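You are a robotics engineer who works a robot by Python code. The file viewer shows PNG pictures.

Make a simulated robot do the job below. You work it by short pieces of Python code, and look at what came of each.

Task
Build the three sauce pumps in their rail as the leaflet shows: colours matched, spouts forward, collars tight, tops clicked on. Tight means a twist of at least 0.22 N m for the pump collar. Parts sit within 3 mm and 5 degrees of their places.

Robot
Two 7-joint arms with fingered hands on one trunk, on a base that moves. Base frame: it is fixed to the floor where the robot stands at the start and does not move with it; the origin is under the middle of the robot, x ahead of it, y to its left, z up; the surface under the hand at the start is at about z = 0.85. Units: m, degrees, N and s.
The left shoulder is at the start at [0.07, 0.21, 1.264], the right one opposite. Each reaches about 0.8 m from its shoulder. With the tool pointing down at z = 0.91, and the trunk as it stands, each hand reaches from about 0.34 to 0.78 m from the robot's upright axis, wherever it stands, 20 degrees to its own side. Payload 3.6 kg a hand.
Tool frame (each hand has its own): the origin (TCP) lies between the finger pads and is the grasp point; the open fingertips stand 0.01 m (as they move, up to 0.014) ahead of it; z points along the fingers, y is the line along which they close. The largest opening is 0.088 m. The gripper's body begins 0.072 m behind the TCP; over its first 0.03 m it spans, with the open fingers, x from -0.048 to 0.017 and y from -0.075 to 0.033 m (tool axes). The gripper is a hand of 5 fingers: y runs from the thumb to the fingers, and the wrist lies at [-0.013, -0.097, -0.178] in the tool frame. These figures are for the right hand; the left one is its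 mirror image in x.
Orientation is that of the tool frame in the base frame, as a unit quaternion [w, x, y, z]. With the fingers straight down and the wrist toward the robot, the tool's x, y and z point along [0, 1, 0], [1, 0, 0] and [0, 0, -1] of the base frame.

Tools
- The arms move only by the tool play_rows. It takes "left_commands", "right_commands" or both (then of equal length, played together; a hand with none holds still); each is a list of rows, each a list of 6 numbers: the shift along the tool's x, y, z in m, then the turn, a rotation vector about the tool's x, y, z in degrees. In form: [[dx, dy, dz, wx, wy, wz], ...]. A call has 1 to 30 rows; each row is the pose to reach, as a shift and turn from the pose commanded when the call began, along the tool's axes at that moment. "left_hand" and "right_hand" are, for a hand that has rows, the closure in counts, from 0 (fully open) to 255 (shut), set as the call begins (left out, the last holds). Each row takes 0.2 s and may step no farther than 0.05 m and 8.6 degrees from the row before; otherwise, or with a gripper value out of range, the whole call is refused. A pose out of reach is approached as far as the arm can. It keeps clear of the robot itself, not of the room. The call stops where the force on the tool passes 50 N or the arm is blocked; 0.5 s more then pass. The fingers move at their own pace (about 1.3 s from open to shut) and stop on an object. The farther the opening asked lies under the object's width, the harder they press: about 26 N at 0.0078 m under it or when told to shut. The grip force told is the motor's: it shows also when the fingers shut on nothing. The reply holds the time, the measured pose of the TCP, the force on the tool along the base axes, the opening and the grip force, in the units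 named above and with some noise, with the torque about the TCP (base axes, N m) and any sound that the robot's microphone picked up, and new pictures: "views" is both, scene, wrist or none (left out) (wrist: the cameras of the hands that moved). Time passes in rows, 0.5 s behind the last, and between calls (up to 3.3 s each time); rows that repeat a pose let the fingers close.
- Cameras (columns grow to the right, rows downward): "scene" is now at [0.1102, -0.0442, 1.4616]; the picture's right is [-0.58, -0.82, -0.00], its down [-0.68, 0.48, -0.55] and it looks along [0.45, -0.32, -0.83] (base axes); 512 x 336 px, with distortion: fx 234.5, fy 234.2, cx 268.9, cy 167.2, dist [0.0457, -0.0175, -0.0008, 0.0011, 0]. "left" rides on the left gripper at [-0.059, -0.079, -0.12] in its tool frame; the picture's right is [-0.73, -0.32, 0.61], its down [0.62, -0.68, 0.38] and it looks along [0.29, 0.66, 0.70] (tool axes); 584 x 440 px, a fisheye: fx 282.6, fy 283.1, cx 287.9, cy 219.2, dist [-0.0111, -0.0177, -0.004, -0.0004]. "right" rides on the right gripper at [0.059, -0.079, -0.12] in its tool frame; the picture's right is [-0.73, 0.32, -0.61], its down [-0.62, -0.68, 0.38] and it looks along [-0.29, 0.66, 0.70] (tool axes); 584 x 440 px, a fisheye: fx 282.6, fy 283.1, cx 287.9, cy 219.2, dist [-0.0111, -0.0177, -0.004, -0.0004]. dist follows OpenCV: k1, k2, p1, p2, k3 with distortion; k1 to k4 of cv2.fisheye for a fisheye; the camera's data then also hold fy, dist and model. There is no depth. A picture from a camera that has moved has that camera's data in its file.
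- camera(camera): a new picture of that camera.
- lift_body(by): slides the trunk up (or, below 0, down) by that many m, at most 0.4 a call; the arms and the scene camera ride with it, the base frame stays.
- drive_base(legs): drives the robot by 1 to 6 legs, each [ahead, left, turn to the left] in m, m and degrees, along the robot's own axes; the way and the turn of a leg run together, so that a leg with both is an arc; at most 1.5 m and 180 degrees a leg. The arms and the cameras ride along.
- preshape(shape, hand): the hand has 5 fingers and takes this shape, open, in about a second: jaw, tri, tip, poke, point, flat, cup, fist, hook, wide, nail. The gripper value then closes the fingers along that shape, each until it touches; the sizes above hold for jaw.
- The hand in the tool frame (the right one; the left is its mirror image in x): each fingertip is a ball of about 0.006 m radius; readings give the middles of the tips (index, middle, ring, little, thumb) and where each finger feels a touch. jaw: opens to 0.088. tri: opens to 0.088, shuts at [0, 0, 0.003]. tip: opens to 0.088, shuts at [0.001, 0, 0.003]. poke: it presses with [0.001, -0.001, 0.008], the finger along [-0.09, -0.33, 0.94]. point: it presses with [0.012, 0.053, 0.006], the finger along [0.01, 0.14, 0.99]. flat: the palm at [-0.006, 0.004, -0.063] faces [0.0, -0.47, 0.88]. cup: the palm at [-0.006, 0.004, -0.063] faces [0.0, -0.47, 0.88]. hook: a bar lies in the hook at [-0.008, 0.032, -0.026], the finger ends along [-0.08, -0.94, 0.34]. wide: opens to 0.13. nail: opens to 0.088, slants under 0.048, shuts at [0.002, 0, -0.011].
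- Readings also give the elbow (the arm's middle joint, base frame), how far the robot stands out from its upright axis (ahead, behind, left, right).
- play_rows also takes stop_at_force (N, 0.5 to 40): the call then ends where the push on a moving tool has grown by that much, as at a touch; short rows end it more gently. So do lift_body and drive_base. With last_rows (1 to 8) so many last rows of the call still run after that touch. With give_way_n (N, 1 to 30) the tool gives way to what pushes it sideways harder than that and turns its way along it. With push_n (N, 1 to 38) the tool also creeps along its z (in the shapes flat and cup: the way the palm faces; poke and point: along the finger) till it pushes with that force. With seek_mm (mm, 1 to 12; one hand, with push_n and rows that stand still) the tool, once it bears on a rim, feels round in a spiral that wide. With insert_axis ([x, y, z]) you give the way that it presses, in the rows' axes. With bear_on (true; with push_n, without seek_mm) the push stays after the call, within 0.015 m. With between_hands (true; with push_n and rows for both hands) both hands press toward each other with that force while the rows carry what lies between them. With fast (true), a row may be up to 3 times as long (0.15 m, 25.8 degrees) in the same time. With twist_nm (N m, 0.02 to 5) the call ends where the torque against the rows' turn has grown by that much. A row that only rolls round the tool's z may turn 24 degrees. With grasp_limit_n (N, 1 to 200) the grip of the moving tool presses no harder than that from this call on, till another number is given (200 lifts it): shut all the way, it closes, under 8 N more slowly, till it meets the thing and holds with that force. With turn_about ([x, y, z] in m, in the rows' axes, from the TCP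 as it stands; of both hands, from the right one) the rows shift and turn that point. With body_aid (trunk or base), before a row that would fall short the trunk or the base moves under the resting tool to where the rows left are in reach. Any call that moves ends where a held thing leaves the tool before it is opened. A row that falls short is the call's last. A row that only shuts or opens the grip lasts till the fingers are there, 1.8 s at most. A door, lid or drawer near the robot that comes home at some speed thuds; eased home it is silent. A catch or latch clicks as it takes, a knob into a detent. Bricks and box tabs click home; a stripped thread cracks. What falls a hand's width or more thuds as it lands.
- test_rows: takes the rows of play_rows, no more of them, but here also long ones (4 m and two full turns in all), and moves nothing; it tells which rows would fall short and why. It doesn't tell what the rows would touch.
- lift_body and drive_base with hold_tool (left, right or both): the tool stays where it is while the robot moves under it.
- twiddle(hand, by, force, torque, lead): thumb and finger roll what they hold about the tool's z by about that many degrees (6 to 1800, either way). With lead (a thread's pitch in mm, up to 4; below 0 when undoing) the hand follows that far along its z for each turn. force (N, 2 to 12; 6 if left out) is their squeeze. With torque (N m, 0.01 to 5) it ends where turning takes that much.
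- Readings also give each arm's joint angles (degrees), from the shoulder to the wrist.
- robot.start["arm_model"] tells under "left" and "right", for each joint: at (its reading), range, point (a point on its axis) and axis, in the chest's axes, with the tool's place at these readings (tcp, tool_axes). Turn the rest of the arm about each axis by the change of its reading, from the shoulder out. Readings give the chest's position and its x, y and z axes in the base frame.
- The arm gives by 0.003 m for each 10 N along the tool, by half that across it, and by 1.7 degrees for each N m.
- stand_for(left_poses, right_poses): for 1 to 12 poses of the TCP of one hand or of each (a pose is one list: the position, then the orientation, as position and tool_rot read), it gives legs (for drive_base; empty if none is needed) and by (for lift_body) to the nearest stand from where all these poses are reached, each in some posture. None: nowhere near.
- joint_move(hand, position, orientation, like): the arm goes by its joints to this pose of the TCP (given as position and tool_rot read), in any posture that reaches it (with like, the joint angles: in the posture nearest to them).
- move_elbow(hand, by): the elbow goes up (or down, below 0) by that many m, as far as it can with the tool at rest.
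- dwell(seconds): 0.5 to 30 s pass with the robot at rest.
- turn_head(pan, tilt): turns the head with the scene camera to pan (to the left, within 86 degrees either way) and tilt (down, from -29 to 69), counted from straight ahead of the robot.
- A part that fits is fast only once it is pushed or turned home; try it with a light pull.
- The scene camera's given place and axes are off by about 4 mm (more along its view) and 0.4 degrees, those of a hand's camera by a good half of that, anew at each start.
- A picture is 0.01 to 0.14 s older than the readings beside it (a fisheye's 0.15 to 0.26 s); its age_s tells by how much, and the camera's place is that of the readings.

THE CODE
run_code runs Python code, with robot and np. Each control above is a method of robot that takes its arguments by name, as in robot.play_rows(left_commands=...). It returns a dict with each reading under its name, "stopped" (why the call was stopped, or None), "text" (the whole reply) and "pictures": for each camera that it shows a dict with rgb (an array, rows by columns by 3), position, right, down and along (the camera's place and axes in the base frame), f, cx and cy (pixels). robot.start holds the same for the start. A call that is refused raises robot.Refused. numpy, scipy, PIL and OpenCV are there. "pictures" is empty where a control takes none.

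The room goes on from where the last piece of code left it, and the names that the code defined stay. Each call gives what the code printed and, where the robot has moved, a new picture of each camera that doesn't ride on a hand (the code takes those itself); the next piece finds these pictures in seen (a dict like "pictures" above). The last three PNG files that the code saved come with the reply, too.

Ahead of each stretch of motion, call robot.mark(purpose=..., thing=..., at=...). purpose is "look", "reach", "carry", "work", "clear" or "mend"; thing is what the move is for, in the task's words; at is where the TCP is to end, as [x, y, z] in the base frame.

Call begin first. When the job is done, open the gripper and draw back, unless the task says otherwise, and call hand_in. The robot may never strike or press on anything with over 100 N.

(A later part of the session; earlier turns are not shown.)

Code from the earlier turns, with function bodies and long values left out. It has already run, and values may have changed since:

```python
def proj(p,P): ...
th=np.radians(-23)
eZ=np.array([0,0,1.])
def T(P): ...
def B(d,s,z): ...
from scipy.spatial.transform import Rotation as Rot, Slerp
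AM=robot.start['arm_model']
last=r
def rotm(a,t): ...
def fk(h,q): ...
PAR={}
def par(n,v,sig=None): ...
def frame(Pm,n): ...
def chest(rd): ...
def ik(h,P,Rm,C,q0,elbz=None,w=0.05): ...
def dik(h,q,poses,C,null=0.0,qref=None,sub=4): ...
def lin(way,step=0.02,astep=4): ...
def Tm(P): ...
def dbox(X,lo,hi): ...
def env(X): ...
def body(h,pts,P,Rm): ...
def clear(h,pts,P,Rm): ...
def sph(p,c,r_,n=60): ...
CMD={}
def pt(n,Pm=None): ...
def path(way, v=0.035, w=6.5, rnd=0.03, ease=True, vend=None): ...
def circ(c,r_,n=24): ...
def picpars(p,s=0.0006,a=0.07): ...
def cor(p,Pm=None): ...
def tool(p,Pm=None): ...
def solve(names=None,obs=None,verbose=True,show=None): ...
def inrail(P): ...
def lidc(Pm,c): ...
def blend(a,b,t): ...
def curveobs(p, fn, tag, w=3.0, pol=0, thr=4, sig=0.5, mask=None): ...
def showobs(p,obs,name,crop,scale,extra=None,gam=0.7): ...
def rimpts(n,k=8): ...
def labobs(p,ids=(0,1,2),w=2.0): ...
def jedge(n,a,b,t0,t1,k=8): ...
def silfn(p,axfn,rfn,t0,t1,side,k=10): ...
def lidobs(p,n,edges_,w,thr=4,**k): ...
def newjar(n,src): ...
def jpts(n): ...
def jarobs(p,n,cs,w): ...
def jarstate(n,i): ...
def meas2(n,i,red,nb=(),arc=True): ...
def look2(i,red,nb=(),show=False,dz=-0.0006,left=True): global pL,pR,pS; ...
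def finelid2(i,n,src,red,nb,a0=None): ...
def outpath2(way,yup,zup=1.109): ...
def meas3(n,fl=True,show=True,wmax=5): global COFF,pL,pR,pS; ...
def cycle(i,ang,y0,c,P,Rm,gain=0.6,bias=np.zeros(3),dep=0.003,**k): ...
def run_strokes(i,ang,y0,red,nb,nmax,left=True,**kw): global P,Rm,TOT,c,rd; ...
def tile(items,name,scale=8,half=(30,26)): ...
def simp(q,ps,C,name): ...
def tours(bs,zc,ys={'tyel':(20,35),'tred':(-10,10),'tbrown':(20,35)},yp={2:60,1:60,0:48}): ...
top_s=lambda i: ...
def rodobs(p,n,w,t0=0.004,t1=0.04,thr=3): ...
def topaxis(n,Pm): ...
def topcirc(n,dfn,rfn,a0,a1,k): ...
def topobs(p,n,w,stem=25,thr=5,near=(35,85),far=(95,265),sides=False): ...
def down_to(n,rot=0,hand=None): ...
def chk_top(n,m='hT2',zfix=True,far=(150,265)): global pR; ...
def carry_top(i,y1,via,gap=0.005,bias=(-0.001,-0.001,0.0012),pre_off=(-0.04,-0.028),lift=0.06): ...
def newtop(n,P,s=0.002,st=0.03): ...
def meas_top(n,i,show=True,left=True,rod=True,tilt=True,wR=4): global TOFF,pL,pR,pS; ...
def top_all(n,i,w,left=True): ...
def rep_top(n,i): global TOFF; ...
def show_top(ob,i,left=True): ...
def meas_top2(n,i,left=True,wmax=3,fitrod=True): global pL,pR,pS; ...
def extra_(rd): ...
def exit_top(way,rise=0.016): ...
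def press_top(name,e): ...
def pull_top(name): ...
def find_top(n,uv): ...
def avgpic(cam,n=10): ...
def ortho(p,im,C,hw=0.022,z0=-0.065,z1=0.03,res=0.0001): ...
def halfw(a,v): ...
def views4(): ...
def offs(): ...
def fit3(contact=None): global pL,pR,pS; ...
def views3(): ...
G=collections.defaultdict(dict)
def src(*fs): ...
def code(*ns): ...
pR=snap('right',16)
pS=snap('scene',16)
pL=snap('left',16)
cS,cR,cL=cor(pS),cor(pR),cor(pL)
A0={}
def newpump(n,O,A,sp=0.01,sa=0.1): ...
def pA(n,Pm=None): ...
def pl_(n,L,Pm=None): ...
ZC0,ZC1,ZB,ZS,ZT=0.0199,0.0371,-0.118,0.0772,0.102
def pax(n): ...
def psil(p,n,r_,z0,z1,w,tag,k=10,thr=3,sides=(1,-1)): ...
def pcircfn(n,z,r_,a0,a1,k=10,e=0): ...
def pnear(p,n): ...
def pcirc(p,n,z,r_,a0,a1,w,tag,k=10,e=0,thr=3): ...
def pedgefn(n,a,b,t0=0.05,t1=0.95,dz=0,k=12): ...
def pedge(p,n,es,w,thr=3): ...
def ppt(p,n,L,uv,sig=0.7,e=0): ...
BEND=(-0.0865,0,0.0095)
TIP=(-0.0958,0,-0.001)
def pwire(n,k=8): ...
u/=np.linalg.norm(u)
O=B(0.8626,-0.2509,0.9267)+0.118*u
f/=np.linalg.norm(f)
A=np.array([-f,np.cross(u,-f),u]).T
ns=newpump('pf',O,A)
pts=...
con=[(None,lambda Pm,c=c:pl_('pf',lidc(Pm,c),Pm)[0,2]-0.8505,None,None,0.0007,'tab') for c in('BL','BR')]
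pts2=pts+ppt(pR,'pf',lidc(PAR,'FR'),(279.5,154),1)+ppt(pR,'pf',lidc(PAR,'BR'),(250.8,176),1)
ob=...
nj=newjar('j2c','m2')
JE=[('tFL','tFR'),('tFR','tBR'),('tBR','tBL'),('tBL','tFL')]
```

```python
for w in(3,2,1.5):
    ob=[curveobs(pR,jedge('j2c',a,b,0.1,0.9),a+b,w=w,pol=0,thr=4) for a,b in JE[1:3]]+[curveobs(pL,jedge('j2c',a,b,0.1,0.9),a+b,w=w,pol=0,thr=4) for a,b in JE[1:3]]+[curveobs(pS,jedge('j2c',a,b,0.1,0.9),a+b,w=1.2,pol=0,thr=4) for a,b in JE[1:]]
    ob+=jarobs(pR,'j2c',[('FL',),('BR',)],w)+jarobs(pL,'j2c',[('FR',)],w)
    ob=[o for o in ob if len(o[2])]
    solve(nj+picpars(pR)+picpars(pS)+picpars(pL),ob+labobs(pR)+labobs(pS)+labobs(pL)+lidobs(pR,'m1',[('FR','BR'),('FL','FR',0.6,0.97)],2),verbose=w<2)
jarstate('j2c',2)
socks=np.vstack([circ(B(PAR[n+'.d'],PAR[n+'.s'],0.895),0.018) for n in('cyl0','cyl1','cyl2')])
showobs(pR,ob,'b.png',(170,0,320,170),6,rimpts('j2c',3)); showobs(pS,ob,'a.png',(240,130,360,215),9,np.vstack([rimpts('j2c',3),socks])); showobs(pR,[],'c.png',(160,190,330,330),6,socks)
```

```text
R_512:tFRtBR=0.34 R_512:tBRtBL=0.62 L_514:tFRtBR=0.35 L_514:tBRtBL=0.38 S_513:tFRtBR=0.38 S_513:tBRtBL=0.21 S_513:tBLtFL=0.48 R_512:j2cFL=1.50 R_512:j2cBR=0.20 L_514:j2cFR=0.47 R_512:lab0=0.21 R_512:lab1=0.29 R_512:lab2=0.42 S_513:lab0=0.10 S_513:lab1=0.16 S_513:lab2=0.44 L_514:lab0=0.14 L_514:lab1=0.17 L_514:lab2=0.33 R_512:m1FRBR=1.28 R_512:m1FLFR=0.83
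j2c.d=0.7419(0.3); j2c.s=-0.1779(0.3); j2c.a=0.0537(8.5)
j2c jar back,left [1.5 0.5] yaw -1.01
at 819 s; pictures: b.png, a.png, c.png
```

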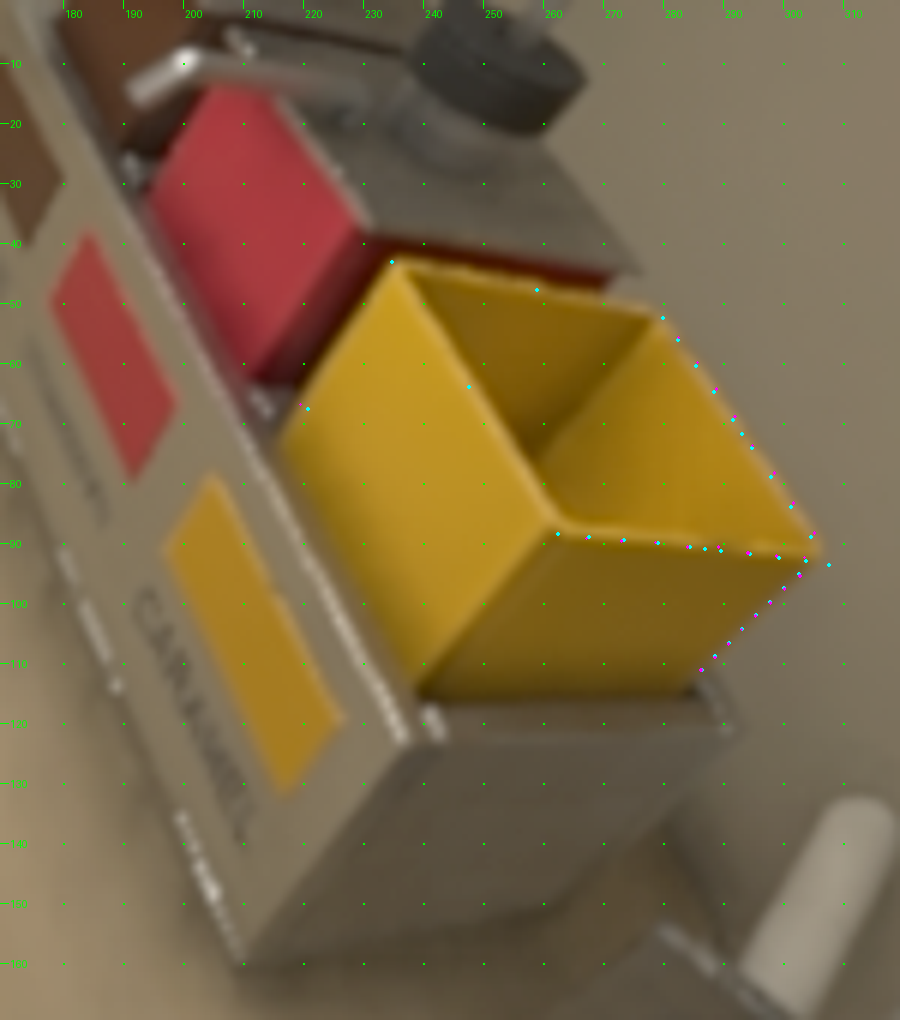

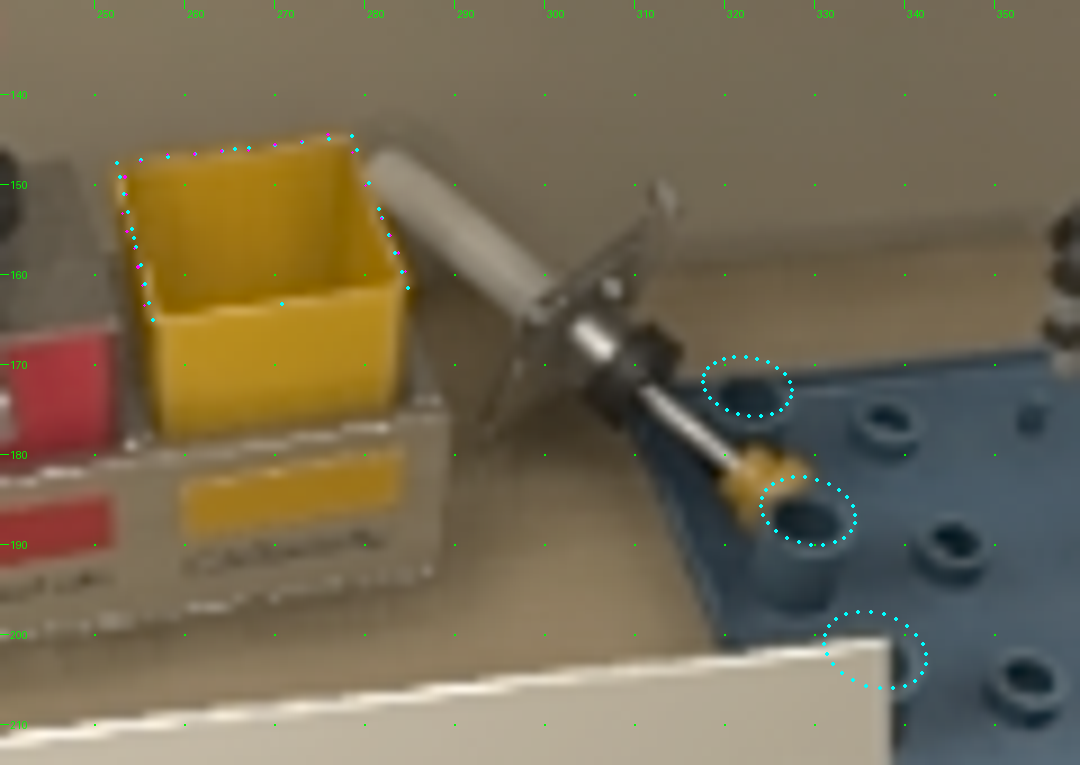

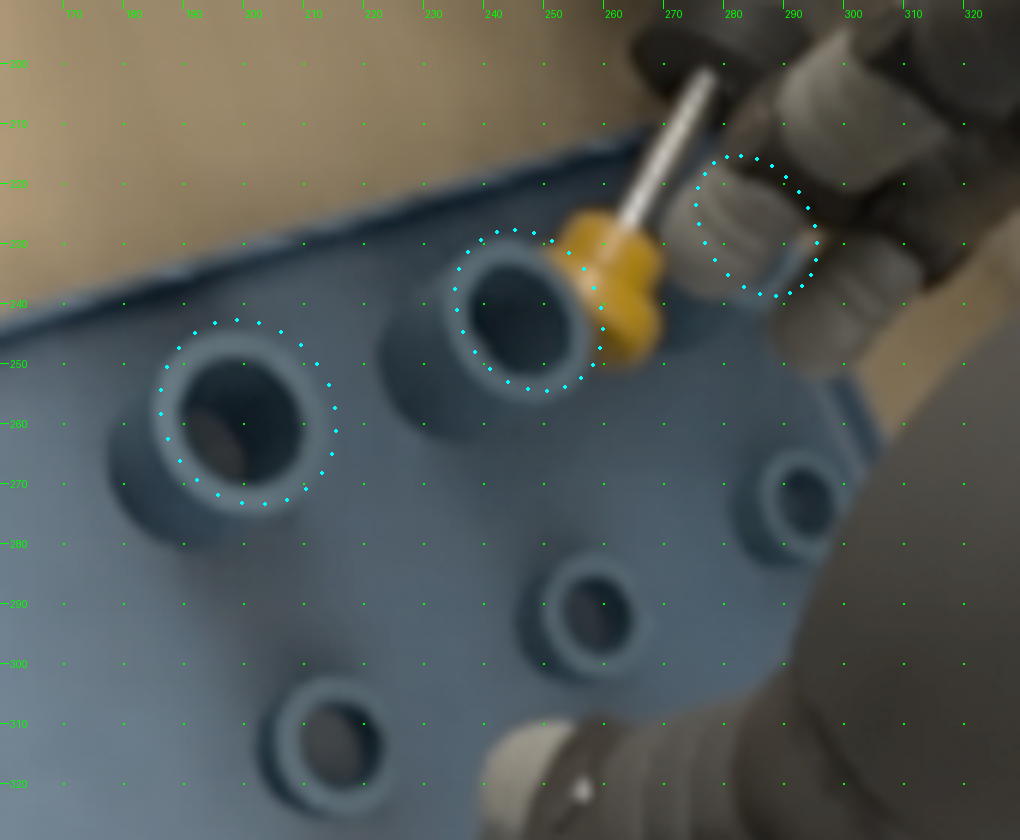

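```python
def handsph(w):
    y=w/2+0.006; S_=[]
    for x in(0.0076,-0.0073):
        ch=[((x,y,0.003),0.0065),((x,y+0.008,-0.017),0.008),((x,y*0.6+0.022,-0.04),0.009),((x,0.022,-0.072),0.011)]
        for (a,ra),(b,rb) in zip(ch[:-1],ch[1:]):
            for t in(0,0.5): S_.append((np.array(a)*(1-t)+np.array(b)*t,ra*(1-t)+rb*t,'tipf' if(t==0 and ra<0.007) else 'fing'))
        S_.append((np.array(ch[-1][0]),ch[-1][1],'knuck'))
    ch=[((0,-y,0.003),0.0065),((0,-y-0.006,-0.022),0.011),((-0.002,-y*0.4-0.026,-0.055),0.017),((-0.004,-0.045,-0.088),0.022)]
    for (a,ra),(b,rb) in zip(ch[:-1],ch[1:]):
        for t in(0,0.5): S_.append((np.array(a)*(1-t)+np.array(b)*t,ra*(1-t)+rb*t,'tipt' if(t==0 and ra<0.007) else 'thumb'))
    S_.append((np.array(ch[-1][0]),ch[-1][1],'thumb'))
    for a,r_ in(((-0.022,-0.006,-0.046),0.007),((-0.030,-0.006,-0.052),0.007),((-0.024,0.012,-0.038),0.01),((-0.035,0.009,-0.045),0.01),((-0.025,0.027,-0.05),0.01),((-0.037,0.022,-0.055),0.01),((-0.025,0.02,-0.075),0.012),((-0.037,0.014,-0.078),0.012)): S_.append((np.array(a),r_,'ring'))
    for yy,zz in((0.005,-0.085),(-0.02,-0.098),(-0.045,-0.113)):
        for x in(-0.028,-0.003): S_.append((np.array((x,yy,zz)),0.021,'palm'))
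    S_+=[(np.array((-0.013,-0.065,-0.135)),0.04,'hand'),(np.array((0.062,-0.088,-0.13)),0.028,'cam')]
    return np.array([s[0] for s in S_]),np.array([s[1] for s in S_]),[s[2] for s in S_]
P,Rm=tool(pR); Xs,rs,nm=handsph(0.047); W=P+Xs@Rm.T
showobs(pS,[],'a.png',(345,90,470,200),8,np.vstack([sph(cS,c,r_,24) for c,r_ in zip(W,rs)]))
showobs(pR,[],'b.png',(220,130,520,400),3.4,np.vstack([sph(cR,c,r_,24) for c,r_,n in zip(W,rs,nm) if n not in('cam','hand','palm')]))
```

```text
at 819 s; pictures: a.png, b.png
```

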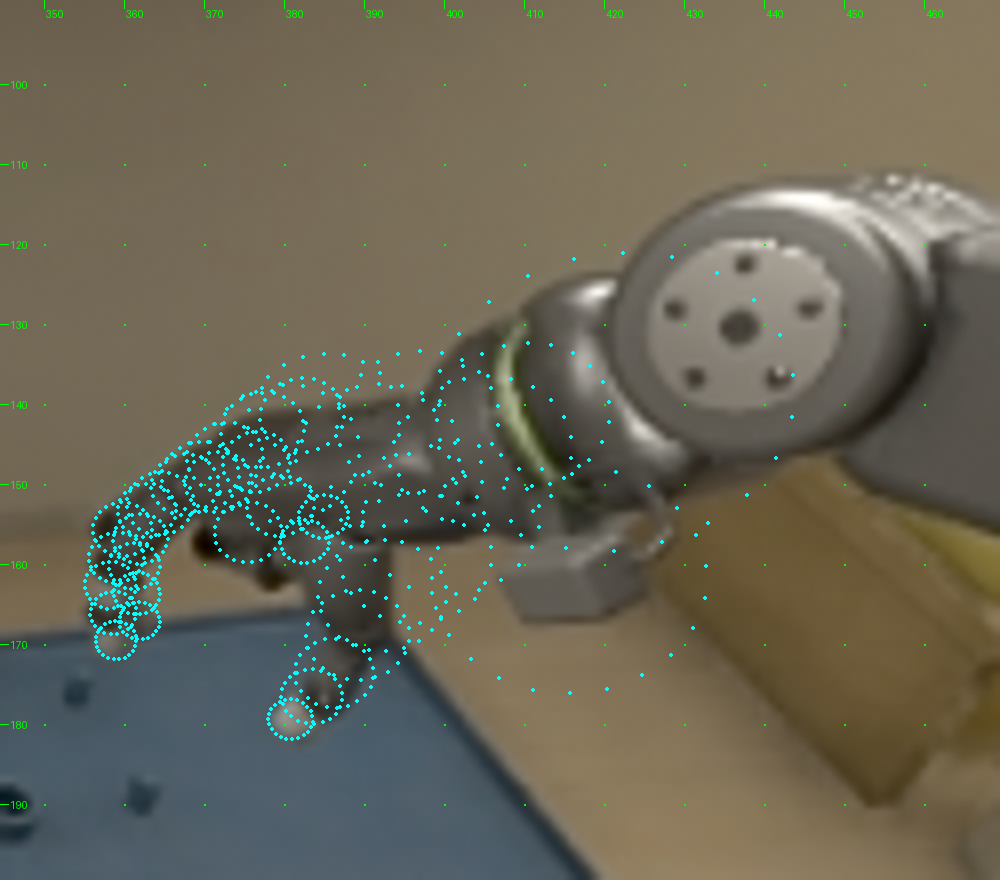

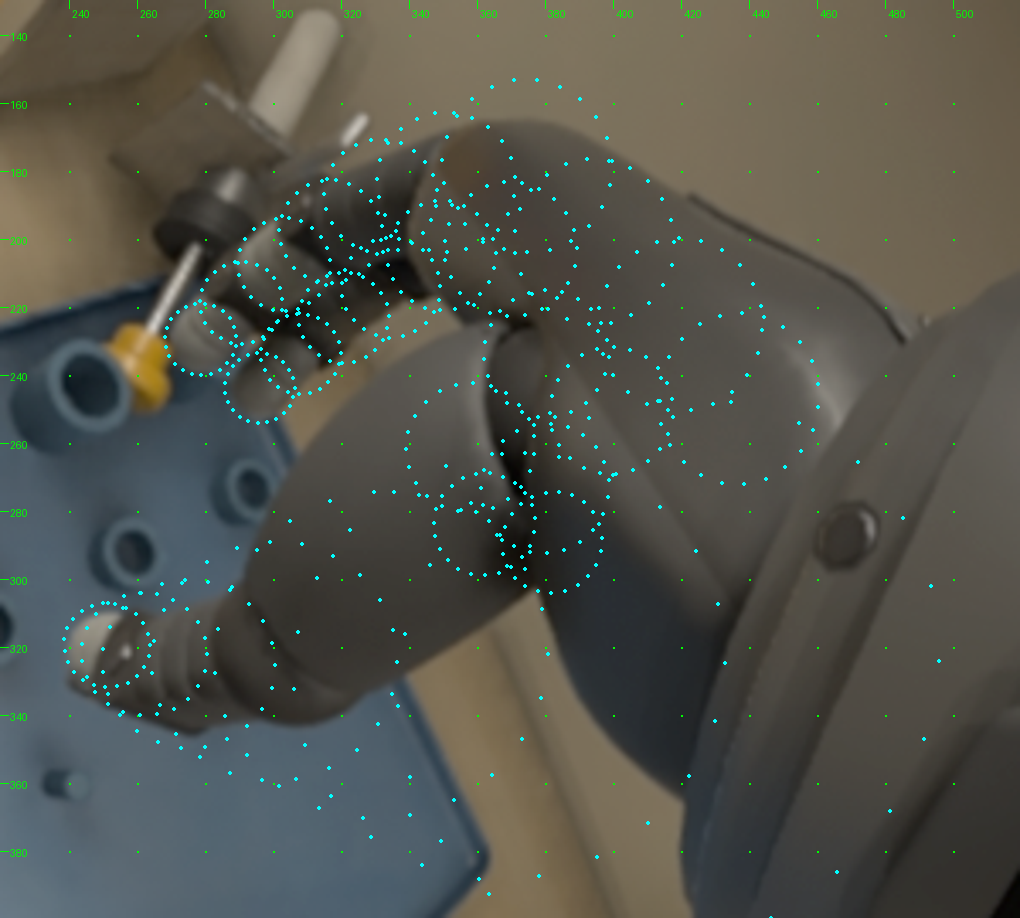

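```python
def dcyl(X,r_,z0,z1):
    a=np.hypot(X[:,0],X[:,1])-r_; b=np.maximum(z0-X[:,2],X[:,2]-z1); return np.hypot(np.maximum(a,0),np.maximum(b,0))+np.minimum(np.maximum(a,b),0)
def dseg(X,a,b): a=np.array(a,float); b=np.array(b,float); t=np.clip((X-a)@(b-a)/((b-a)@(b-a)),0,1); return np.linalg.norm(X-a-t[:,None]*(b-a),axis=1)
def dpump(X,e=0.01,collar=True):
    D=dict(plate=dbox(X,(-0.0488,-0.0488,-0.008),(0.0488,0.0488,0)),spout=np.minimum(np.minimum(dseg(X,(-0.035,0,0.0095),BEND),dseg(X,BEND,TIP)),dseg(X,(-0.035,0,0),(-0.035,0,0.0095)))-0.005,
      rod=dcyl(X,0.0045,ZC1,ZS+e),top=np.minimum(dcyl(X,0.0112,ZS,ZT+e),dcyl(X,0.0171,ZT-0.009,ZT+e)),cyl=dcyl(X,0.0126,ZB,0),neck=dcyl(X,0.018,0,ZC0))
    if collar: D['collar']=dcyl(X,0.0229,ZC0,ZC1)
    return D
def lidA(n): o,f,l=frame(PAR,n); return np.array([f,l,eZ]).T
def denv(W,jar=True):
    X=Tm(W); D=env(X); D['table']=X[:,2]-0.85; D['tray']=dbox(X,(0.2,-0.76,0.84),(0.795,-0.338,0.866))
    D['sock']=np.min([dcyl(X-[PAR[n+'.d'],PAR[n+'.s'],0],r_,0.85,h) for ns_,r_,h in((('cyl0','cyl1','cyl2'),0.018,0.893),(('pl0','pl1','pl2'),0.014,0.878),(('sp0','sp1','sp2'),0.005,0.88)) for n in ns_],0)
    Y=inrail(W); D['rail']=dbox(Y,(-0.061,-0.172,0.85),(0.061,0.172,0.948))
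    D['jars']=dbox(Y,(-0.047,-0.158 if jar else -0.048,0.85),(0.047,0.158,1.003))
    D['red']=np.min(list(dpump((W-pt('m1'))@lidA('m1'),0).values()),0)
    return D
def grasp(p,phi):
    p,phi=np.radians([p,phi]); h=np.array([np.cos(phi),np.sin(phi),0]); z=h*np.cos(p)-eZ*np.sin(p); x=h*np.sin(p)+eZ*np.cos(p); return np.array([x,np.cross(z,x),z]).T
GP=np.array([0,0,0.0285]); GT=np.array([0.0002,0,0.0025])
def toolpose(O,A,Gm,gt=None): Rm=A@Gm; return O+A@GP-Rm@(GT if gt is None else gt),Rm
def mins(D,rs,nm): return {k:(round(float((d-rs).min()),3),nm[np.argmin(d-rs)]) for k,d in D.items()}
def worst(M,n=3): return sorted([(v[0],k,v[1]) for k,v in M.items()])[:n]
Of,Af=pt('pf'),pA('pf'); Aj=lidA('rail'); Oj=B(PAR['j2c.d'],PAR['j2c.s'],1.005)
Xo,ro_,nmo=handsph(0.068); Xc,rc_,nmc=handsph(0.044)
for p in(30,40,50):
    for phi in(0,15,30,40):
        Gm=grasp(p,phi); P,Rm=toolpose(Of,Af,Gm); W=P+Xo@Rm.T
        a=worst(mins(dpump((W-Of)@Af,collar=False),ro_,nmo),3); b=worst(mins(denv(W),ro_,nmo),3)
        P,Rm=toolpose(Oj,Aj,Gm); W=P+Xo@Rm.T; c=worst(mins(denv(W),ro_,nmo),2)
        print(p,phi,a,'\n      pick',b,'place',c)
```

```text
30 0 [(0.0, 'spout', 'ring'), (0.014, 'plate', 'ring'), (0.016, 'neck', 'tipf')] 
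      pick [(0.012, 'sock', 'thumb'), (0.017, 'tray', 'tipt'), (0.029, 'table', 'tipf')] place [(0.016, 'jars', 'ring'), (0.029, 'red', 'tipt')]
30 15 [(0.011, 'spout', 'ring'), (0.012, 'plate', 'ring'), (0.016, 'neck', 'tipf')] 
      pick [(0.015, 'sock', 'thumb'), (0.019, 'table', 'tipf'), (0.021, 'tray', 'tipf')] place [(0.014, 'jars', 'ring'), (0.029, 'red', 'tipt')]
30 30 [(0.012, 'plate', 'ring'), (0.016, 'neck', 'tipf'), (0.02, 'spout', 'ring')] 
      pick [(0.01, 'table', 'tipf'), (0.017, 'tray', 'tipf'), (0.019, 'sock', 'thumb')] place [(0.014, 'jars', 'ring'), (0.032, 'red', 'tipt')]
30 40 [(0.012, 'plate', 'ring'), (0.016, 'neck', 'tipf'), (0.021, 'spout', 'thumb')] 
      pick [(0.004, 'table', 'tipf'), (0.015, 'tray', 'tipf'), (0.023, 'sock', 'tipt')] place [(0.014, 'jars', 'ring'), (0.034, 'red', 'tipt')]
40 0 [(0.009, 'spout', 'ring'), (0.016, 'neck', 'tipf'), (0.016, 'plate', 'tipf')] 
      pick [(0.008, 'sock', 'thumb'), (0.017, 'tray', 'tipt'), (0.028, 'table', 'tipf')] place [(0.018, 'jars', 'tipf'), (0.028, 'red', 'tipt')]
40 15 [(0.016, 'neck', 'tipf'), (0.016, 'plate', 'tipf'), (0.018, 'spout', 'ring')] 
      pick [(0.013, 'sock', 'thumb'), (0.018, 'table', 'tipf'), (0.022, 'tray', 'tipf')] place [(0.018, 'jars', 'tipf'), (0.029, 'red', 'tipt')]
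40 30 [(0.016, 'neck', 'tipf'), (0.016, 'plate', 'tipf'), (0.027, 'spout', 'ring')] 
      pick [(0.009, 'table', 'tipf'), (0.017, 'tray', 'fing'), (0.018, 'sock', 'thumb')] place [(0.018, 'jars', 'tipf'), (0.032, 'red', 'tipt')]
40 40 [(0.016, 'neck', 'tipf'), (0.016, 'plate', 'tipf'), (0.024, 'spout', 'thumb')] 
      pick [(0.004, 'table', 'tipf'), (0.014, 'tray', 'fing'), (0.021, 'sock', 'palm')] place [(0.018, 'jars', 'tipf'), (0.034, 'red', 'tipt')]
50 0 [(0.016, 'neck', 'tipf'), (0.017, 'plate', 'tipf'), (0.019, 'spout', 'ring')] 
      pick [(-0.001, 'tray', 'cam'), (0.003, 'sock', 'thumb'), (0.015, 'table', 'cam')] place [(0.019, 'jars', 'tipf'), (0.028, 'red', 'tipt')]
50 15 [(0.016, 'neck', 'tipf'), (0.017, 'plate', 'tipf'), (0.02, 'top', 'knuck')] 
      pick [(0.009, 'sock', 'thumb'), (0.017, 'table', 'tipf'), (0.019, 'tray', 'fing')] place [(0.019, 'jars', 'tipf'), (0.029, 'red', 'tipt')]
50 30 [(0.016, 'neck', 'tipf'), (0.017, 'plate', 'tipf'), (0.02, 'top', 'knuck')] 
      pick [(0.009, 'sock', 'knuck'), (0.009, 'table', 'tipf'), (0.011, 'tray', 'fing')] place [(0.019, 'jars', 'tipf'), (0.032, 'red', 'tipt')]
50 40 [(0.016, 'neck', 'tipf'), (0.017, 'plate', 'tipf'), (0.02, 'top', 'knuck')] 
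      pick [(0.003, 'table', 'fing'), (0.006, 'sock', 'palm'), (0.007, 'tray', 'fing')] place [(0.019, 'jars', 'tipf'), (0.034, 'red', 'tipt')]
at 819 s; pictures: none, as the robot has not moved
```

```python
def pumpsph(e=0.009):
    S_=[((0,0,z),0.0126) for z in np.arange(ZB+0.0126,0,0.015)]+[((x,y,-0.003),0.005) for x in np.linspace(-0.045,0.045,7) for y in np.linspace(-0.045,0.045,7)]
    S_+=[(tuple(np.array((-0.035,0,0.0095))*(1-t)+np.array(BEND)*t),0.005) for t in np.linspace(0,1,5)]+[(TIP,0.005),((0,0,0.0285),0.024),((0,0,0.05),0.005),((0,0,0.065),0.005),((0,0,ZS+0.012),0.012),((0,0,ZT+e-0.012),0.018)]
    nm=['cyl']*len(np.arange(ZB+0.0126,0,0.015))+['plate']*49+['spout']*6+['collar','rod','rod','top','top']
    return np.array([s[0] for s in S_]),np.array([s[1] for s in S_]),nm
XP,RP,NMP=pumpsph()
lo_,hi_=np.array(AM['right']['range']).T
def ev(q,ps,name,w=0.068,Gm=None,static=None,jar=True,C=None,show=False,gt=None):
    C=C or chest(last); o=dik('right',q,ps,C); Q=np.array([x[0] for x in o]); Xh,rh,nh=handsph(w); best={}
    def put(M,pre,k):
        for kk,v in M.items():
            if pre+kk not in best or v[0]<best[pre+kk][0]: best[pre+kk]=(v[0],v[1],k)
    for k,(x,(P,Rm)) in enumerate(zip(o,ps)):
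        S_=[s for s in body('right',x[2],P,Rm) if s[2] in('upper','fore','wrist')]
        W=np.vstack([P+Xh@Rm.T,[s[0] for s in S_]]); rs=np.r_[rh,[s[1] for s in S_]]; nm=nh+[s[2] for s in S_]
        put(mins(denv(W),rs,nm),'',k)
        if static is not None: put(mins(dpump((W-static[0])@static[1],e=static[2] if len(static)>2 else 0.01),rs,nm),'P.',k)
        if Gm is not None:
            A=Rm@Gm.T; O=P+Rm@(GT if gt is None else gt)-A@GP; put(mins(denv(O+XP@A.T,jar),RP,NMP),'held:',k)
        if show: print(k,T(P).round(3),x[0].round(0),'elb',T(x[2][3]).round(2))
    print(name,len(ps),'err',round(max(x[1] for x in o),3),'end',Q[-1].round(0),'margin',np.minimum(Q-lo_,hi_-Q).min(0).round(0),'min|q6|',np.abs(Q[:,5]).min().round(0),'step',np.abs(np.diff(np.vstack([q,Q]),axis=0)).max(0).round(0))
    print('    ',[(k,)+v for k,v in sorted(best.items(),key=lambda kv:kv[1][0])[:7]]); return Q[-1]
q0=np.array(last['right_joint angles']); cur=CMD['right']
for p,phi in((38,18),(30,25),(45,22)):
    print('=====',p,phi); Gm=grasp(p,phi); Pg,Rg=toolpose(Of,Af,Gm); Pj,Rj=toolpose(Oj,Aj,Gm)
    rv=Rot.from_matrix(Rj@Rg.T).as_rotvec(); print('turn to grasp',np.degrees(Rot.from_matrix(Rg@cur[1].T).magnitude()).round(),'carry turn',np.degrees(np.linalg.norm(rv)).round(),T(rv/np.linalg.norm(rv)).round(2),'in tool',(Rg.T@rv/np.linalg.norm(rv)).round(2))
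    pre=Pg-0.05*Rg[:,2]+0.015*eZ
    ps=path([cur,(pre+0.03*eZ-0.02*Rg[:,2],Rg),(pre,Rg),(Pg,Rg)],v=0.035,w=7,vend=0.006)
    q=ev(q0,ps,'reach',static=(Of,Af))
    mid=B(0.64,-0.40,1.08); up=Pj+0.128*eZ
    ps=path([(Pg,Rg),(Pg+0.05*eZ+B(-0.003,0,0),Rg),(B(0.68,-0.37,1.02),Rg),(mid,blend((Pg,Rg),(Pj,Rj),0.5)[1]),(B(0.68,-0.33,1.15),Rj),(up,Rj)],v=0.03,w=7,vend=0.006)
    q=ev(q,ps,'carry',0.044,Gm)
    q=ev(q,lin([(up,Rj),(Pj,Rj)]),'insert',0.044,Gm,jar=False)
```

```text
===== 38 18
turn to grasp 109.0 carry turn 159.0 [-0.74 -0.3   0.6 ] in tool [-0.01  0.   -1.  ]
reach 21 err 0.033 end [  46.   42.  -31.   29.  104.  -66. -171.] margin [99. 49. 59. 27. 19. 11.  1.] min|q6| 34.0 step [13. 12. 36. 14. 28. 10. 11.]
     [('P.collar', 0.01, 'tipf', 19), ('sock', 0.014, 'thumb', 20), ('table', 0.016, 'tipf', 20), ('P.plate', 0.016, 'tipf', 20), ('P.neck', 0.016, 'tipf', 20), ('P.spout', 0.019, 'ring', 20), ('tray', 0.021, 'tipf', 19)]
carry 36 err 0.138 end [  83.   48.  -99.   98.   14.  -81. -171.] margin [76. 63. 48. 19. 50.  0.  1.] min|q6| 67.0 step [30.  7. 35. 15. 21.  9.  8.]
     [('held:sock', -0.002, 'top', 0), ('held:wall', 0.004, 'cyl', 0), ('held:tray', 0.004, 'top', 0), ('leaf', 0.008, 'wrist', 30), ('held:jars', 0.008, 'cyl', 32), ('held:table', 0.011, 'plate', 0), ('sock', 0.021, 'thumb', 0)]
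insert 7 err 0.056 end [ 105.   28. -146.   86.   39.  -63. -166.] margin [ 55.  51.   1.  45. 120.   0.   1.] min|q6| 63.0 step [34. 15. 46.  6. 31. 16.  2.]
     [('held:rail', -0.061, 'cyl', 6), ('held:red', 0.01, 'plate', 6), ('held:jars', 0.011, 'plate', 6), ('jars', 0.018, 'tipf', 6), ('shelf', 0.021, 'fore', 2), ('leaf', 0.037, 'wrist', 1), ('held:table', 0.037, 'cyl', 6)]
===== 30 25
turn to grasp 107.0 carry turn 159.0 [-0.74 -0.3   0.6 ] in tool [ 0.13 -0.1  -0.99]
reach 20 err 0.012 end [  57.   36.  -37.   15.   96.  -65. -172.] margin [99. 49. 62. 13. 33. 14.  0.] min|q6| 39.0 step [ 4. 14. 44. 20. 39. 10.  9.]
     [('P.collar', 0.01, 'tipf', 18), ('P.plate', 0.012, 'ring', 19), ('table', 0.013, 'tipf', 19), ('P.neck', 0.016, 'tipf', 19), ('P.spout', 0.017, 'ring', 19), ('sock', 0.018, 'thumb', 19), ('tray', 0.019, 'tipf', 19)]
carry 36 err 0.029 end [ 121.   38. -145.   98.   34.  -62. -171.] margin [43. 60.  1. 10. 58.  9.  0.] min|q6| 62.0 step [31. 11. 34. 27. 10.  5. 15.]
     [('held:sock', -0.002, 'top', 0), ('held:wall', 0.004, 'cyl', 0), ('held:tray', 0.004, 'top', 0), ('held:jars', 0.008, 'cyl', 32), ('held:table', 0.011, 'plate', 0), ('shelf', 0.016, 'fore', 35), ('tray', 0.02, 'tipf', 0)]
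insert 7 err 0.0 end [ 102.   33. -145.   89.   21.  -62. -157.] margin [ 51.  56.   2.  46. 132.  19.   3.] min|q6| 62.0 step [3. 1. 0. 2. 2. 0. 2.]
     [('held:rail', -0.061, 'cyl', 6), ('held:red', 0.01, 'plate', 6), ('held:jars', 0.011, 'plate', 6), ('jars', 0.014, 'ring', 6), ('shelf', 0.022, 'fore', 0), ('held:table', 0.037, 'cyl', 6), ('red', 0.038, 'tipt', 6)]
===== 45 22
turn to grasp 114.0 carry turn 159.0 [-0.74 -0.3   0.6 ] in tool [-0.14 -0.05 -0.99]
reach 21 err 0.051 end [  34.   46.  -18.   47.   99.  -65. -169.] margin [98. 49. 56. 43. 11. 16.  3.] min|q6| 29.0 step [18. 11. 29.  7. 21. 12. 12.]
     [('P.collar', 0.01, 'tipf', 19), ('table', 0.013, 'tipf', 20), ('sock', 0.014, 'thumb', 20), ('P.plate', 0.016, 'tipf', 20), ('P.neck', 0.016, 'tipf', 20), ('tray', 0.018, 'fing', 20), ('P.top', 0.025, 'knuck', 20)]
carry 36 err 0.12 end [  60.   56.  -77.  105.   -1.  -76. -172.] margin [92. 63. 70. 13. 50.  0.  0.] min|q6| 65.0 step [14. 15. 28. 11. 14. 12.  5.]
     [('held:sock', -0.002, 'top', 0), ('leaf', 0.001, 'fore', 34), ('held:wall', 0.004, 'cyl', 0), ('held:tray', 0.004, 'top', 0), ('held:jars', 0.008, 'cyl', 32), ('held:table', 0.011, 'plate', 0), ('tray', 0.021, 'tipf', 0)]
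insert 7 err 0.078 end [  49.   47.  -77.   86.  -14.  -65. -172.] margin [112.  70.  70.  41. 150.   6.   0.] min|q6| 65.0 step [2. 2. 0. 4. 4. 6. 0.]
     [('held:rail', -0.061, 'cyl', 6), ('leaf', -0.039, 'fore', 3), ('held:red', 0.01, 'plate', 6), ('held:jars', 0.011, 'plate', 6), ('jars', 0.018, 'tipf', 6), ('held:table', 0.037, 'cyl', 6), ('red', 0.038, 'tipt', 6)]
at 819 s; pictures: none, as the robot has not moved
```

```python
rng=np.random.default_rng(0)
C0=chest(last); print('shoulder',T(C0[0]+C0[1]@np.array([0.068,-0.208,0])).round(3),'base',T(np.r_[last['robot x, y, heading'][:2],0]).round(3),last['robot x, y, heading'][2]-np.degrees(th))
def sols(P,Rm,C,n=40):
    out=[]
    for k in range(n):
        q=rng.uniform(lo_,hi_); q[0]=rng.uniform(20,130); q[1]=rng.uniform(10,130); q[3]=rng.uniform(30,110)
        q,e,pts=ik('right',P,Rm,C,q)
        if e<5e-4 and np.degrees(Rot.from_matrix((C[1]@fk('right',q)[1]).T@Rm).magnitude())<0.3:
            cl=clear('right',pts,P,Rm); out.append((q,pts,min(cl['shelf'][0],cl['leaf'][0])))
    return out
Gm=grasp(38,18); Pg,Rg=toolpose(Of,Af,Gm); Pj,Rj=toolpose(Oj,Aj,Gm)
for nm_,(P,Rm) in(('pick',(Pg,Rg)),('place',(Pj,Rj))):
    print(nm_,'wrist',T(P+Rm@np.array([-0.013,-0.097,-0.178])).round(3),'a7',T(Rm@np.array([0,0.603,0.798])).round(2))
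    for q,pts,c in sorted(sols(P,Rm,C0),key=lambda s:(s[0][5]>0,s[0][2])): print('  ',q.round(0),'elb',T(pts[3]).round(2),c,'m',np.minimum(q-lo_,hi_-q).min().round())
```

```text
shoulder [ 0.131 -0.274  1.286] base [-0.002 -0.098  0.   ] 18.1
pick wrist [ 0.684 -0.464  1.035] a7 [ 0.26  0.72 -0.64]
place wrist [ 0.566 -0.145  1.134] a7 [ 0.81 -0.32 -0.49]
   [ 105.   27. -147.   86.   40.  -63. -165.] elb [ 0.43 -0.31  1.34] 0.033 m 0.0
   [ 100.   33. -136.   86.   35.  -67. -172.] elb [ 0.43 -0.33  1.31] 0.047 m 0.0
   [ 100.   33. -136.   86.   35.  -67. -172.] elb [ 0.43 -0.33  1.31] 0.047 m 0.0
   [ 69.  43. -86.  86.  13. -79. 162.] elb [ 0.41 -0.38  1.2 ] 0.015 m 2.0
   [ 61.  42. -74.  86.   8. -80. 156.] elb [ 0.4  -0.38  1.17] -0.004 m 1.0
   [ 58.  41. -69.  86.   6. -80. 153.] elb [ 0.39 -0.38  1.16] -0.013 m 1.0
   [ 49.  37. -54.  86.  -1. -80. 144.] elb [ 0.38 -0.37  1.13] -0.037 m 1.0
   [ 48.  37. -53.  86.  -2. -80. 144.] elb [ 0.38 -0.37  1.13] -0.039 m 1.0
   [ 47.  36. -51.  86.  -3. -80. 143.] elb [ 0.38 -0.37  1.12] -0.041 m 1.0
   [ 32.  17. -18.  86. -23. -75. 118.] elb [ 0.33 -0.29  1.05] -0.044 m 6.0
   [ 32.  17. -17.  86. -24. -74. 118.] elb [ 0.33 -0.29  1.05] -0.044 m 7.0
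   [ 31.  13. -13.  86. -26. -73. 115.] elb [ 0.32 -0.28  1.05] -0.045 m 8.0
   [ 30.   6.  -5.  86. -32. -69. 108.] elb [ 0.31 -0.25  1.04] -0.049 m 12.0
   [ 30.   2.  -0.  86. -35. -67. 104.] elb [ 0.3  -0.23  1.04] -0.051 m 14.0
   [ 31.  -5.   8.  86. -40. -62.  97.] elb [ 0.29 -0.19  1.04] -0.049 m 18.0
   [ 31.  -8.  11.  86. -42. -60.  94.] elb [ 0.29 -0.18  1.04] -0.047 m 15.0
   [ 34. -18.  24.  86. -48. -52.  85.] elb [ 0.28 -0.14  1.06] -0.043 m 5.0
   [ 37. -23.  31.  86. -51. -48.  80.] elb [ 0.28 -0.11  1.07] -0.047 m 0.0
   [ 37. -23.  31.  86. -51. -48.  80.] elb [ 0.28 -0.11  1.07] -0.047 m 0.0
   [ 37. -23.  31.  86. -51. -48.  80.] elb [ 0.28 -0.11  1.07] -0.047 m 0.0
   [ 37. -23.  31.  86. -51. -48.  80.] elb [ 0.28 -0.11  1.07] -0.047 m 0.0
   [ 105.   27. -147.   86. -140.   63.   15.] elb [ 0.43 -0.31  1.34] 0.033 m 0.0
   [  94.   38. -125.   86. -150.   71.    2.] elb [ 0.43 -0.35  1.29] 0.057 m 10.0
   [ 36.  25. -29.  86. 164.  78. -53.] elb [ 0.35 -0.33  1.07] -0.047 m 0.0
   [ 34.  20. -22.  86. 159.  76. -58.] elb [ 0.34 -0.31  1.06] -0.046 m 5.0
   [  37.  -23.   31.   86.  129.   48. -100.] elb [ 0.28 -0.11  1.07] -0.047 m 0.0
   [  37.  -23.   31.   86.  129.   48. -100.] elb [ 0.28 -0.11  1.07] -0.047 m 0.0
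at 819 s; pictures: none, as the robot has not moved
```

```python
def grasp2(p,phi): return grasp(p,phi)@np.diag([-1,-1,1.])
for p in(10,18,26):
    for phi in(-20,-10,0,10,20):
        Gm=grasp2(p,phi); P,Rm=toolpose(Of,Af,Gm); W=P+Xo@Rm.T
        a=worst(mins(dpump((W-Of)@Af,collar=False),ro_,nmo),3); b=worst(mins(denv(W),ro_,nmo),2)
        P,Rm=toolpose(Oj,Aj,Gm); W=P+Xo@Rm.T; c=worst(mins(denv(W),ro_,nmo),2)
        print(p,phi,a,'| pick',b,'| place',c)
for p,phi in((18,0),(22,-12),(22,10)):
    print('=====',p,phi); Gm=grasp2(p,phi); Pg,Rg=toolpose(Of,Af,Gm); Pj,Rj=toolpose(Oj,Aj,Gm)
    rv=Rot.from_matrix(Rj@Rg.T).as_rotvec(); print('turn to grasp',np.degrees(Rot.from_matrix(Rg@cur[1].T).magnitude()).round(),'carry turn',np.degrees(np.linalg.norm(rv)).round(),T(rv/np.linalg.norm(rv)).round(2),'in tool',(Rg.T@rv/np.linalg.norm(rv)).round(2))
    pre=Pg-0.05*Rg[:,2]
    ps=path([cur,(pre-0.05*Rg[:,2],Rg),(pre,Rg),(Pg,Rg)],v=0.035,w=7,vend=0.006)
    q=ev(q0,ps,'reach',static=(Of,Af))
    mid=B(0.64,-0.40,1.08); up=Pj+0.128*eZ
    ps=path([(Pg,Rg),(Pg+0.05*eZ+B(-0.003,0,0),Rg),(B(0.68,-0.37,1.02),Rg),(mid,blend((Pg,Rg),(Pj,Rj),0.5)[1]),(B(0.68,-0.33,1.15),Rj),(up,Rj)],v=0.03,w=7,vend=0.006)
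    q=ev(q,ps,'carry',0.044,Gm)
    q=ev(q,lin([(up,Rj),(Pj,Rj)]),'insert',0.044,Gm,jar=False)
```

```text
10 -20 [(0.014, 'spout', 'thumb'), (0.015, 'plate', 'tipf'), (0.016, 'neck', 'tipf')] | pick [(0.0, 'tray', 'tipf'), (0.008, 'sock', 'ring')] | place [(0.017, 'jars', 'tipf'), (0.018, 'red', 'fing')]
10 -10 [(0.015, 'plate', 'tipf'), (0.016, 'neck', 'tipf'), (0.016, 'spout', 'palm')] | pick [(0.007, 'tray', 'tipf'), (0.012, 'sock', 'ring')] | place [(0.017, 'jars', 'tipf'), (0.018, 'red', 'fing')]
10 0 [(0.012, 'spout', 'palm'), (0.015, 'plate', 'tipf'), (0.016, 'neck', 'tipf')] | pick [(0.013, 'tray', 'tipf'), (0.014, 'sock', 'fing')] | place [(0.017, 'jars', 'tipf'), (0.02, 'red', 'fing')]
10 10 [(0.01, 'spout', 'knuck'), (0.015, 'plate', 'tipf'), (0.016, 'neck', 'tipf')] | pick [(-0.001, 'jars', 'cam'), (0.013, 'sock', 'fing')] | place [(0.017, 'jars', 'tipf'), (0.022, 'red', 'fing')]
10 20 [(0.009, 'spout', 'knuck'), (0.015, 'plate', 'tipf'), (0.016, 'neck', 'tipf')] | pick [(-0.018, 'jars', 'cam'), (0.013, 'sock', 'tipf')] | place [(0.017, 'jars', 'tipf'), (0.025, 'red', 'fing')]
18 -20 [(0.014, 'top', 'ring'), (0.015, 'plate', 'tipf'), (0.016, 'neck', 'tipf')] | pick [(-0.001, 'tray', 'tipf'), (0.003, 'sock', 'ring')] | place [(0.017, 'jars', 'tipf'), (0.021, 'red', 'fing')]
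18 -10 [(0.014, 'top', 'ring'), (0.015, 'plate', 'tipf'), (0.016, 'neck', 'tipf')] | pick [(0.006, 'sock', 'ring'), (0.006, 'tray', 'tipf')] | place [(0.017, 'jars', 'tipf'), (0.021, 'red', 'fing')]
18 0 [(0.014, 'top', 'ring'), (0.015, 'plate', 'tipf'), (0.016, 'neck', 'tipf')] | pick [(0.009, 'sock', 'ring'), (0.012, 'tray', 'tipf')] | place [(0.017, 'jars', 'tipf'), (0.022, 'red', 'fing')]
18 10 [(0.014, 'top', 'ring'), (0.015, 'plate', 'tipf'), (0.016, 'neck', 'tipf')] | pick [(0.011, 'sock', 'ring'), (0.013, 'jars', 'cam')] | place [(0.017, 'jars', 'tipf'), (0.024, 'red', 'fing')]
18 20 [(0.014, 'top', 'ring'), (0.015, 'plate', 'tipf'), (0.016, 'neck', 'tipf')] | pick [(0.002, 'jars', 'cam'), (0.011, 'sock', 'ring')] | place [(0.017, 'jars', 'tipf'), (0.025, 'red', 'tipf')]
26 -20 [(0.007, 'top', 'ring'), (0.014, 'rod', 'ring'), (0.015, 'plate', 'tipf')] | pick [(-0.003, 'sock', 'ring'), (-0.001, 'tray', 'tipf')] | place [(0.017, 'jars', 'tipf'), (0.023, 'red', 'fing')]
26 -10 [(0.007, 'top', 'ring'), (0.014, 'rod', 'ring'), (0.015, 'plate', 'tipf')] | pick [(-0.001, 'sock', 'ring'), (0.005, 'tray', 'tipf')] | place [(0.017, 'jars', 'tipf'), (0.023, 'red', 'fing')]
26 0 [(0.007, 'top', 'ring'), (0.014, 'rod', 'ring'), (0.015, 'plate', 'tipf')] | pick [(0.001, 'sock', 'ring'), (0.012, 'tray', 'tipf')] | place [(0.017, 'jars', 'tipf'), (0.024, 'red', 'tipf')]
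26 10 [(0.007, 'top', 'ring'), (0.014, 'rod', 'ring'), (0.015, 'plate', 'tipf')] | pick [(0.003, 'sock', 'ring'), (0.018, 'tray', 'tipf')] | place [(0.017, 'jars', 'tipf'), (0.024, 'red', 'tipf')]
26 20 [(0.007, 'top', 'ring'), (0.014, 'rod', 'ring'), (0.015, 'plate', 'tipf')] | pick [(0.006, 'sock', 'ring'), (0.02, 'table', 'tipt')] | place [(0.017, 'jars', 'tipf'), (0.026, 'red', 'tipf')]
===== 18 0
turn to grasp 90.0 carry turn 159.0 [-0.74 -0.3   0.6 ] in tool [-0.34 -0.25 -0.91]
reach 18 err 0.0 end [ 57.  51. -83.  59.  30. -38. 123.] margin [100.  49.  62.  43.  62.  34.  49.] min|q6| 30.0 step [ 1.  6.  1.  8.  8.  3. 14.]
     [('sock', 0.009, 'ring', 17), ('P.collar', 0.011, 'tipt', 17), ('tray', 0.012, 'tipf', 17), ('P.top', 0.014, 'ring', 17), ('P.plate', 0.015, 'tipf', 17), ('P.neck', 0.016, 'tipf', 17), ('P.rod', 0.019, 'ring', 17)]
carry 36 err 0.0 end [-64. 123.  42.  93. -64. -11.  90.] margin [ 1. 24. 60. 31.  6. 26.  2.] min|q6| 6.0 step [79.  7. 79.  8. 35.  4. 30.]
     [('held:sock', -0.002, 'top', 0), ('held:wall', 0.004, 'cyl', 0), ('held:tray', 0.004, 'top', 0), ('held:jars', 0.008, 'cyl', 32), ('held:table', 0.011, 'plate', 0), ('sock', 0.012, 'tipf', 0), ('tray', 0.026, 'tipf', 0)]
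insert 7 err 0.026 end [-65. 144.  10.  89. -62. -43. 109.] margin [  1.   3. 110.  52.  95.  38.  62.] min|q6| 16.0 step [1. 7. 9. 2. 4. 8. 6.]
     [('held:rail', -0.061, 'cyl', 6), ('held:red', 0.01, 'plate', 6), ('held:jars', 0.011, 'plate', 6), ('jars', 0.017, 'tipf', 6), ('red', 0.029, 'fing', 6), ('shelf', 0.035, 'fore', 4), ('held:table', 0.037, 'cyl', 6)]
===== 22 -12
turn to grasp 93.0 carry turn 159.0 [-0.74 -0.3   0.6 ] in tool [-0.3  -0.4  -0.87]
reach 18 err 0.0 end [ 59.  51. -85.  53.  58. -28. 104.] margin [100.  49.  62.  43.  62.  40.  67.] min|q6| 28.0 step [ 1.  6.  1.  6.  4.  2. 11.]
     [('sock', 0.003, 'ring', 17), ('tray', 0.004, 'tipf', 17), ('P.top', 0.011, 'ring', 17), ('P.collar', 0.011, 'tipt', 17), ('P.plate', 0.015, 'tipf', 17), ('P.rod', 0.016, 'ring', 17), ('P.neck', 0.016, 'tipf', 17)]
carry 36 err 0.0 end [ 73.  62. -75.  97.  33. -28. -24.] margin [ 97.  54.  61.  31. 107.  36.  59.] min|q6| 10.0 step [ 2.  6.  1.  8. 16.  4. 22.]
     [('held:sock', -0.002, 'top', 0), ('held:wall', 0.004, 'cyl', 0), ('held:tray', 0.004, 'top', 0), ('held:jars', 0.008, 'cyl', 32), ('sock', 0.009, 'fing', 0), ('held:table', 0.011, 'plate', 0), ('tray', 0.02, 'tipf', 0)]
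insert 7 err 0.0 end [ 51.  55. -65.  88.   7. -19. -10.] margin [100.  78.  72.  47. 135.  55. 150.] min|q6| 19.0 step [3. 2. 2. 2. 4. 1. 2.]
     [('held:rail', -0.061, 'cyl', 6), ('held:red', 0.01, 'plate', 6), ('leaf', 0.011, 'fore', 6), ('held:jars', 0.011, 'plate', 6), ('jars', 0.017, 'tipf', 6), ('red', 0.028, 'fing', 6), ('held:table', 0.037, 'cyl', 6)]
===== 22 10
turn to grasp 91.0 carry turn 159.0 [-0.74 -0.3   0.6 ] in tool [-0.26 -0.11 -0.96]
reach 18 err 0.0 end [ 56.  50. -87.  63.   9. -43. 144.] margin [100.  48.  58.  41.  62.  28.  28.] min|q6| 24.0 step [ 1.  6.  1.  9. 14.  5. 19.]
     [('sock', 0.007, 'ring', 17), ('P.top', 0.011, 'ring', 17), ('P.collar', 0.011, 'tipf', 16), ('P.plate', 0.015, 'tipf', 17), ('P.rod', 0.016, 'ring', 17), ('P.neck', 0.016, 'tipf', 17), ('tray', 0.019, 'tipf', 17)]
carry 36 err 0.0 end [ -60.  126.   35.   85. -132.  -19.  161.] margin [ 6. 21. 56. 34. 15. 23.  2.] min|q6| 19.0 step [75.  5. 73.  8. 17.  3. 12.]
     [('held:sock', -0.002, 'top', 0), ('held:wall', 0.004, 'cyl', 0), ('held:tray', 0.004, 'top', 0), ('held:jars', 0.008, 'cyl', 32), ('held:table', 0.011, 'plate', 0), ('sock', 0.013, 'tipf', 0), ('shelf', 0.02, 'fore', 35)]
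insert 7 err 0.024 end [-66. 145.   7.  83. -83. -44. 128.] margin [  0.   2. 109.  60.  33.  37.  15.] min|q6| 19.0 step [ 4.  8. 10.  2. 13.  9. 10.]
     [('held:rail', -0.061, 'cyl', 6), ('held:red', 0.01, 'plate', 6), ('held:jars', 0.011, 'plate', 6), ('jars', 0.017, 'tipf', 6), ('shelf', 0.029, 'fore', 4), ('red', 0.033, 'fing', 6), ('held:table', 0.037, 'cyl', 6)]
at 819 s; pictures: none, as the robot has not moved
```

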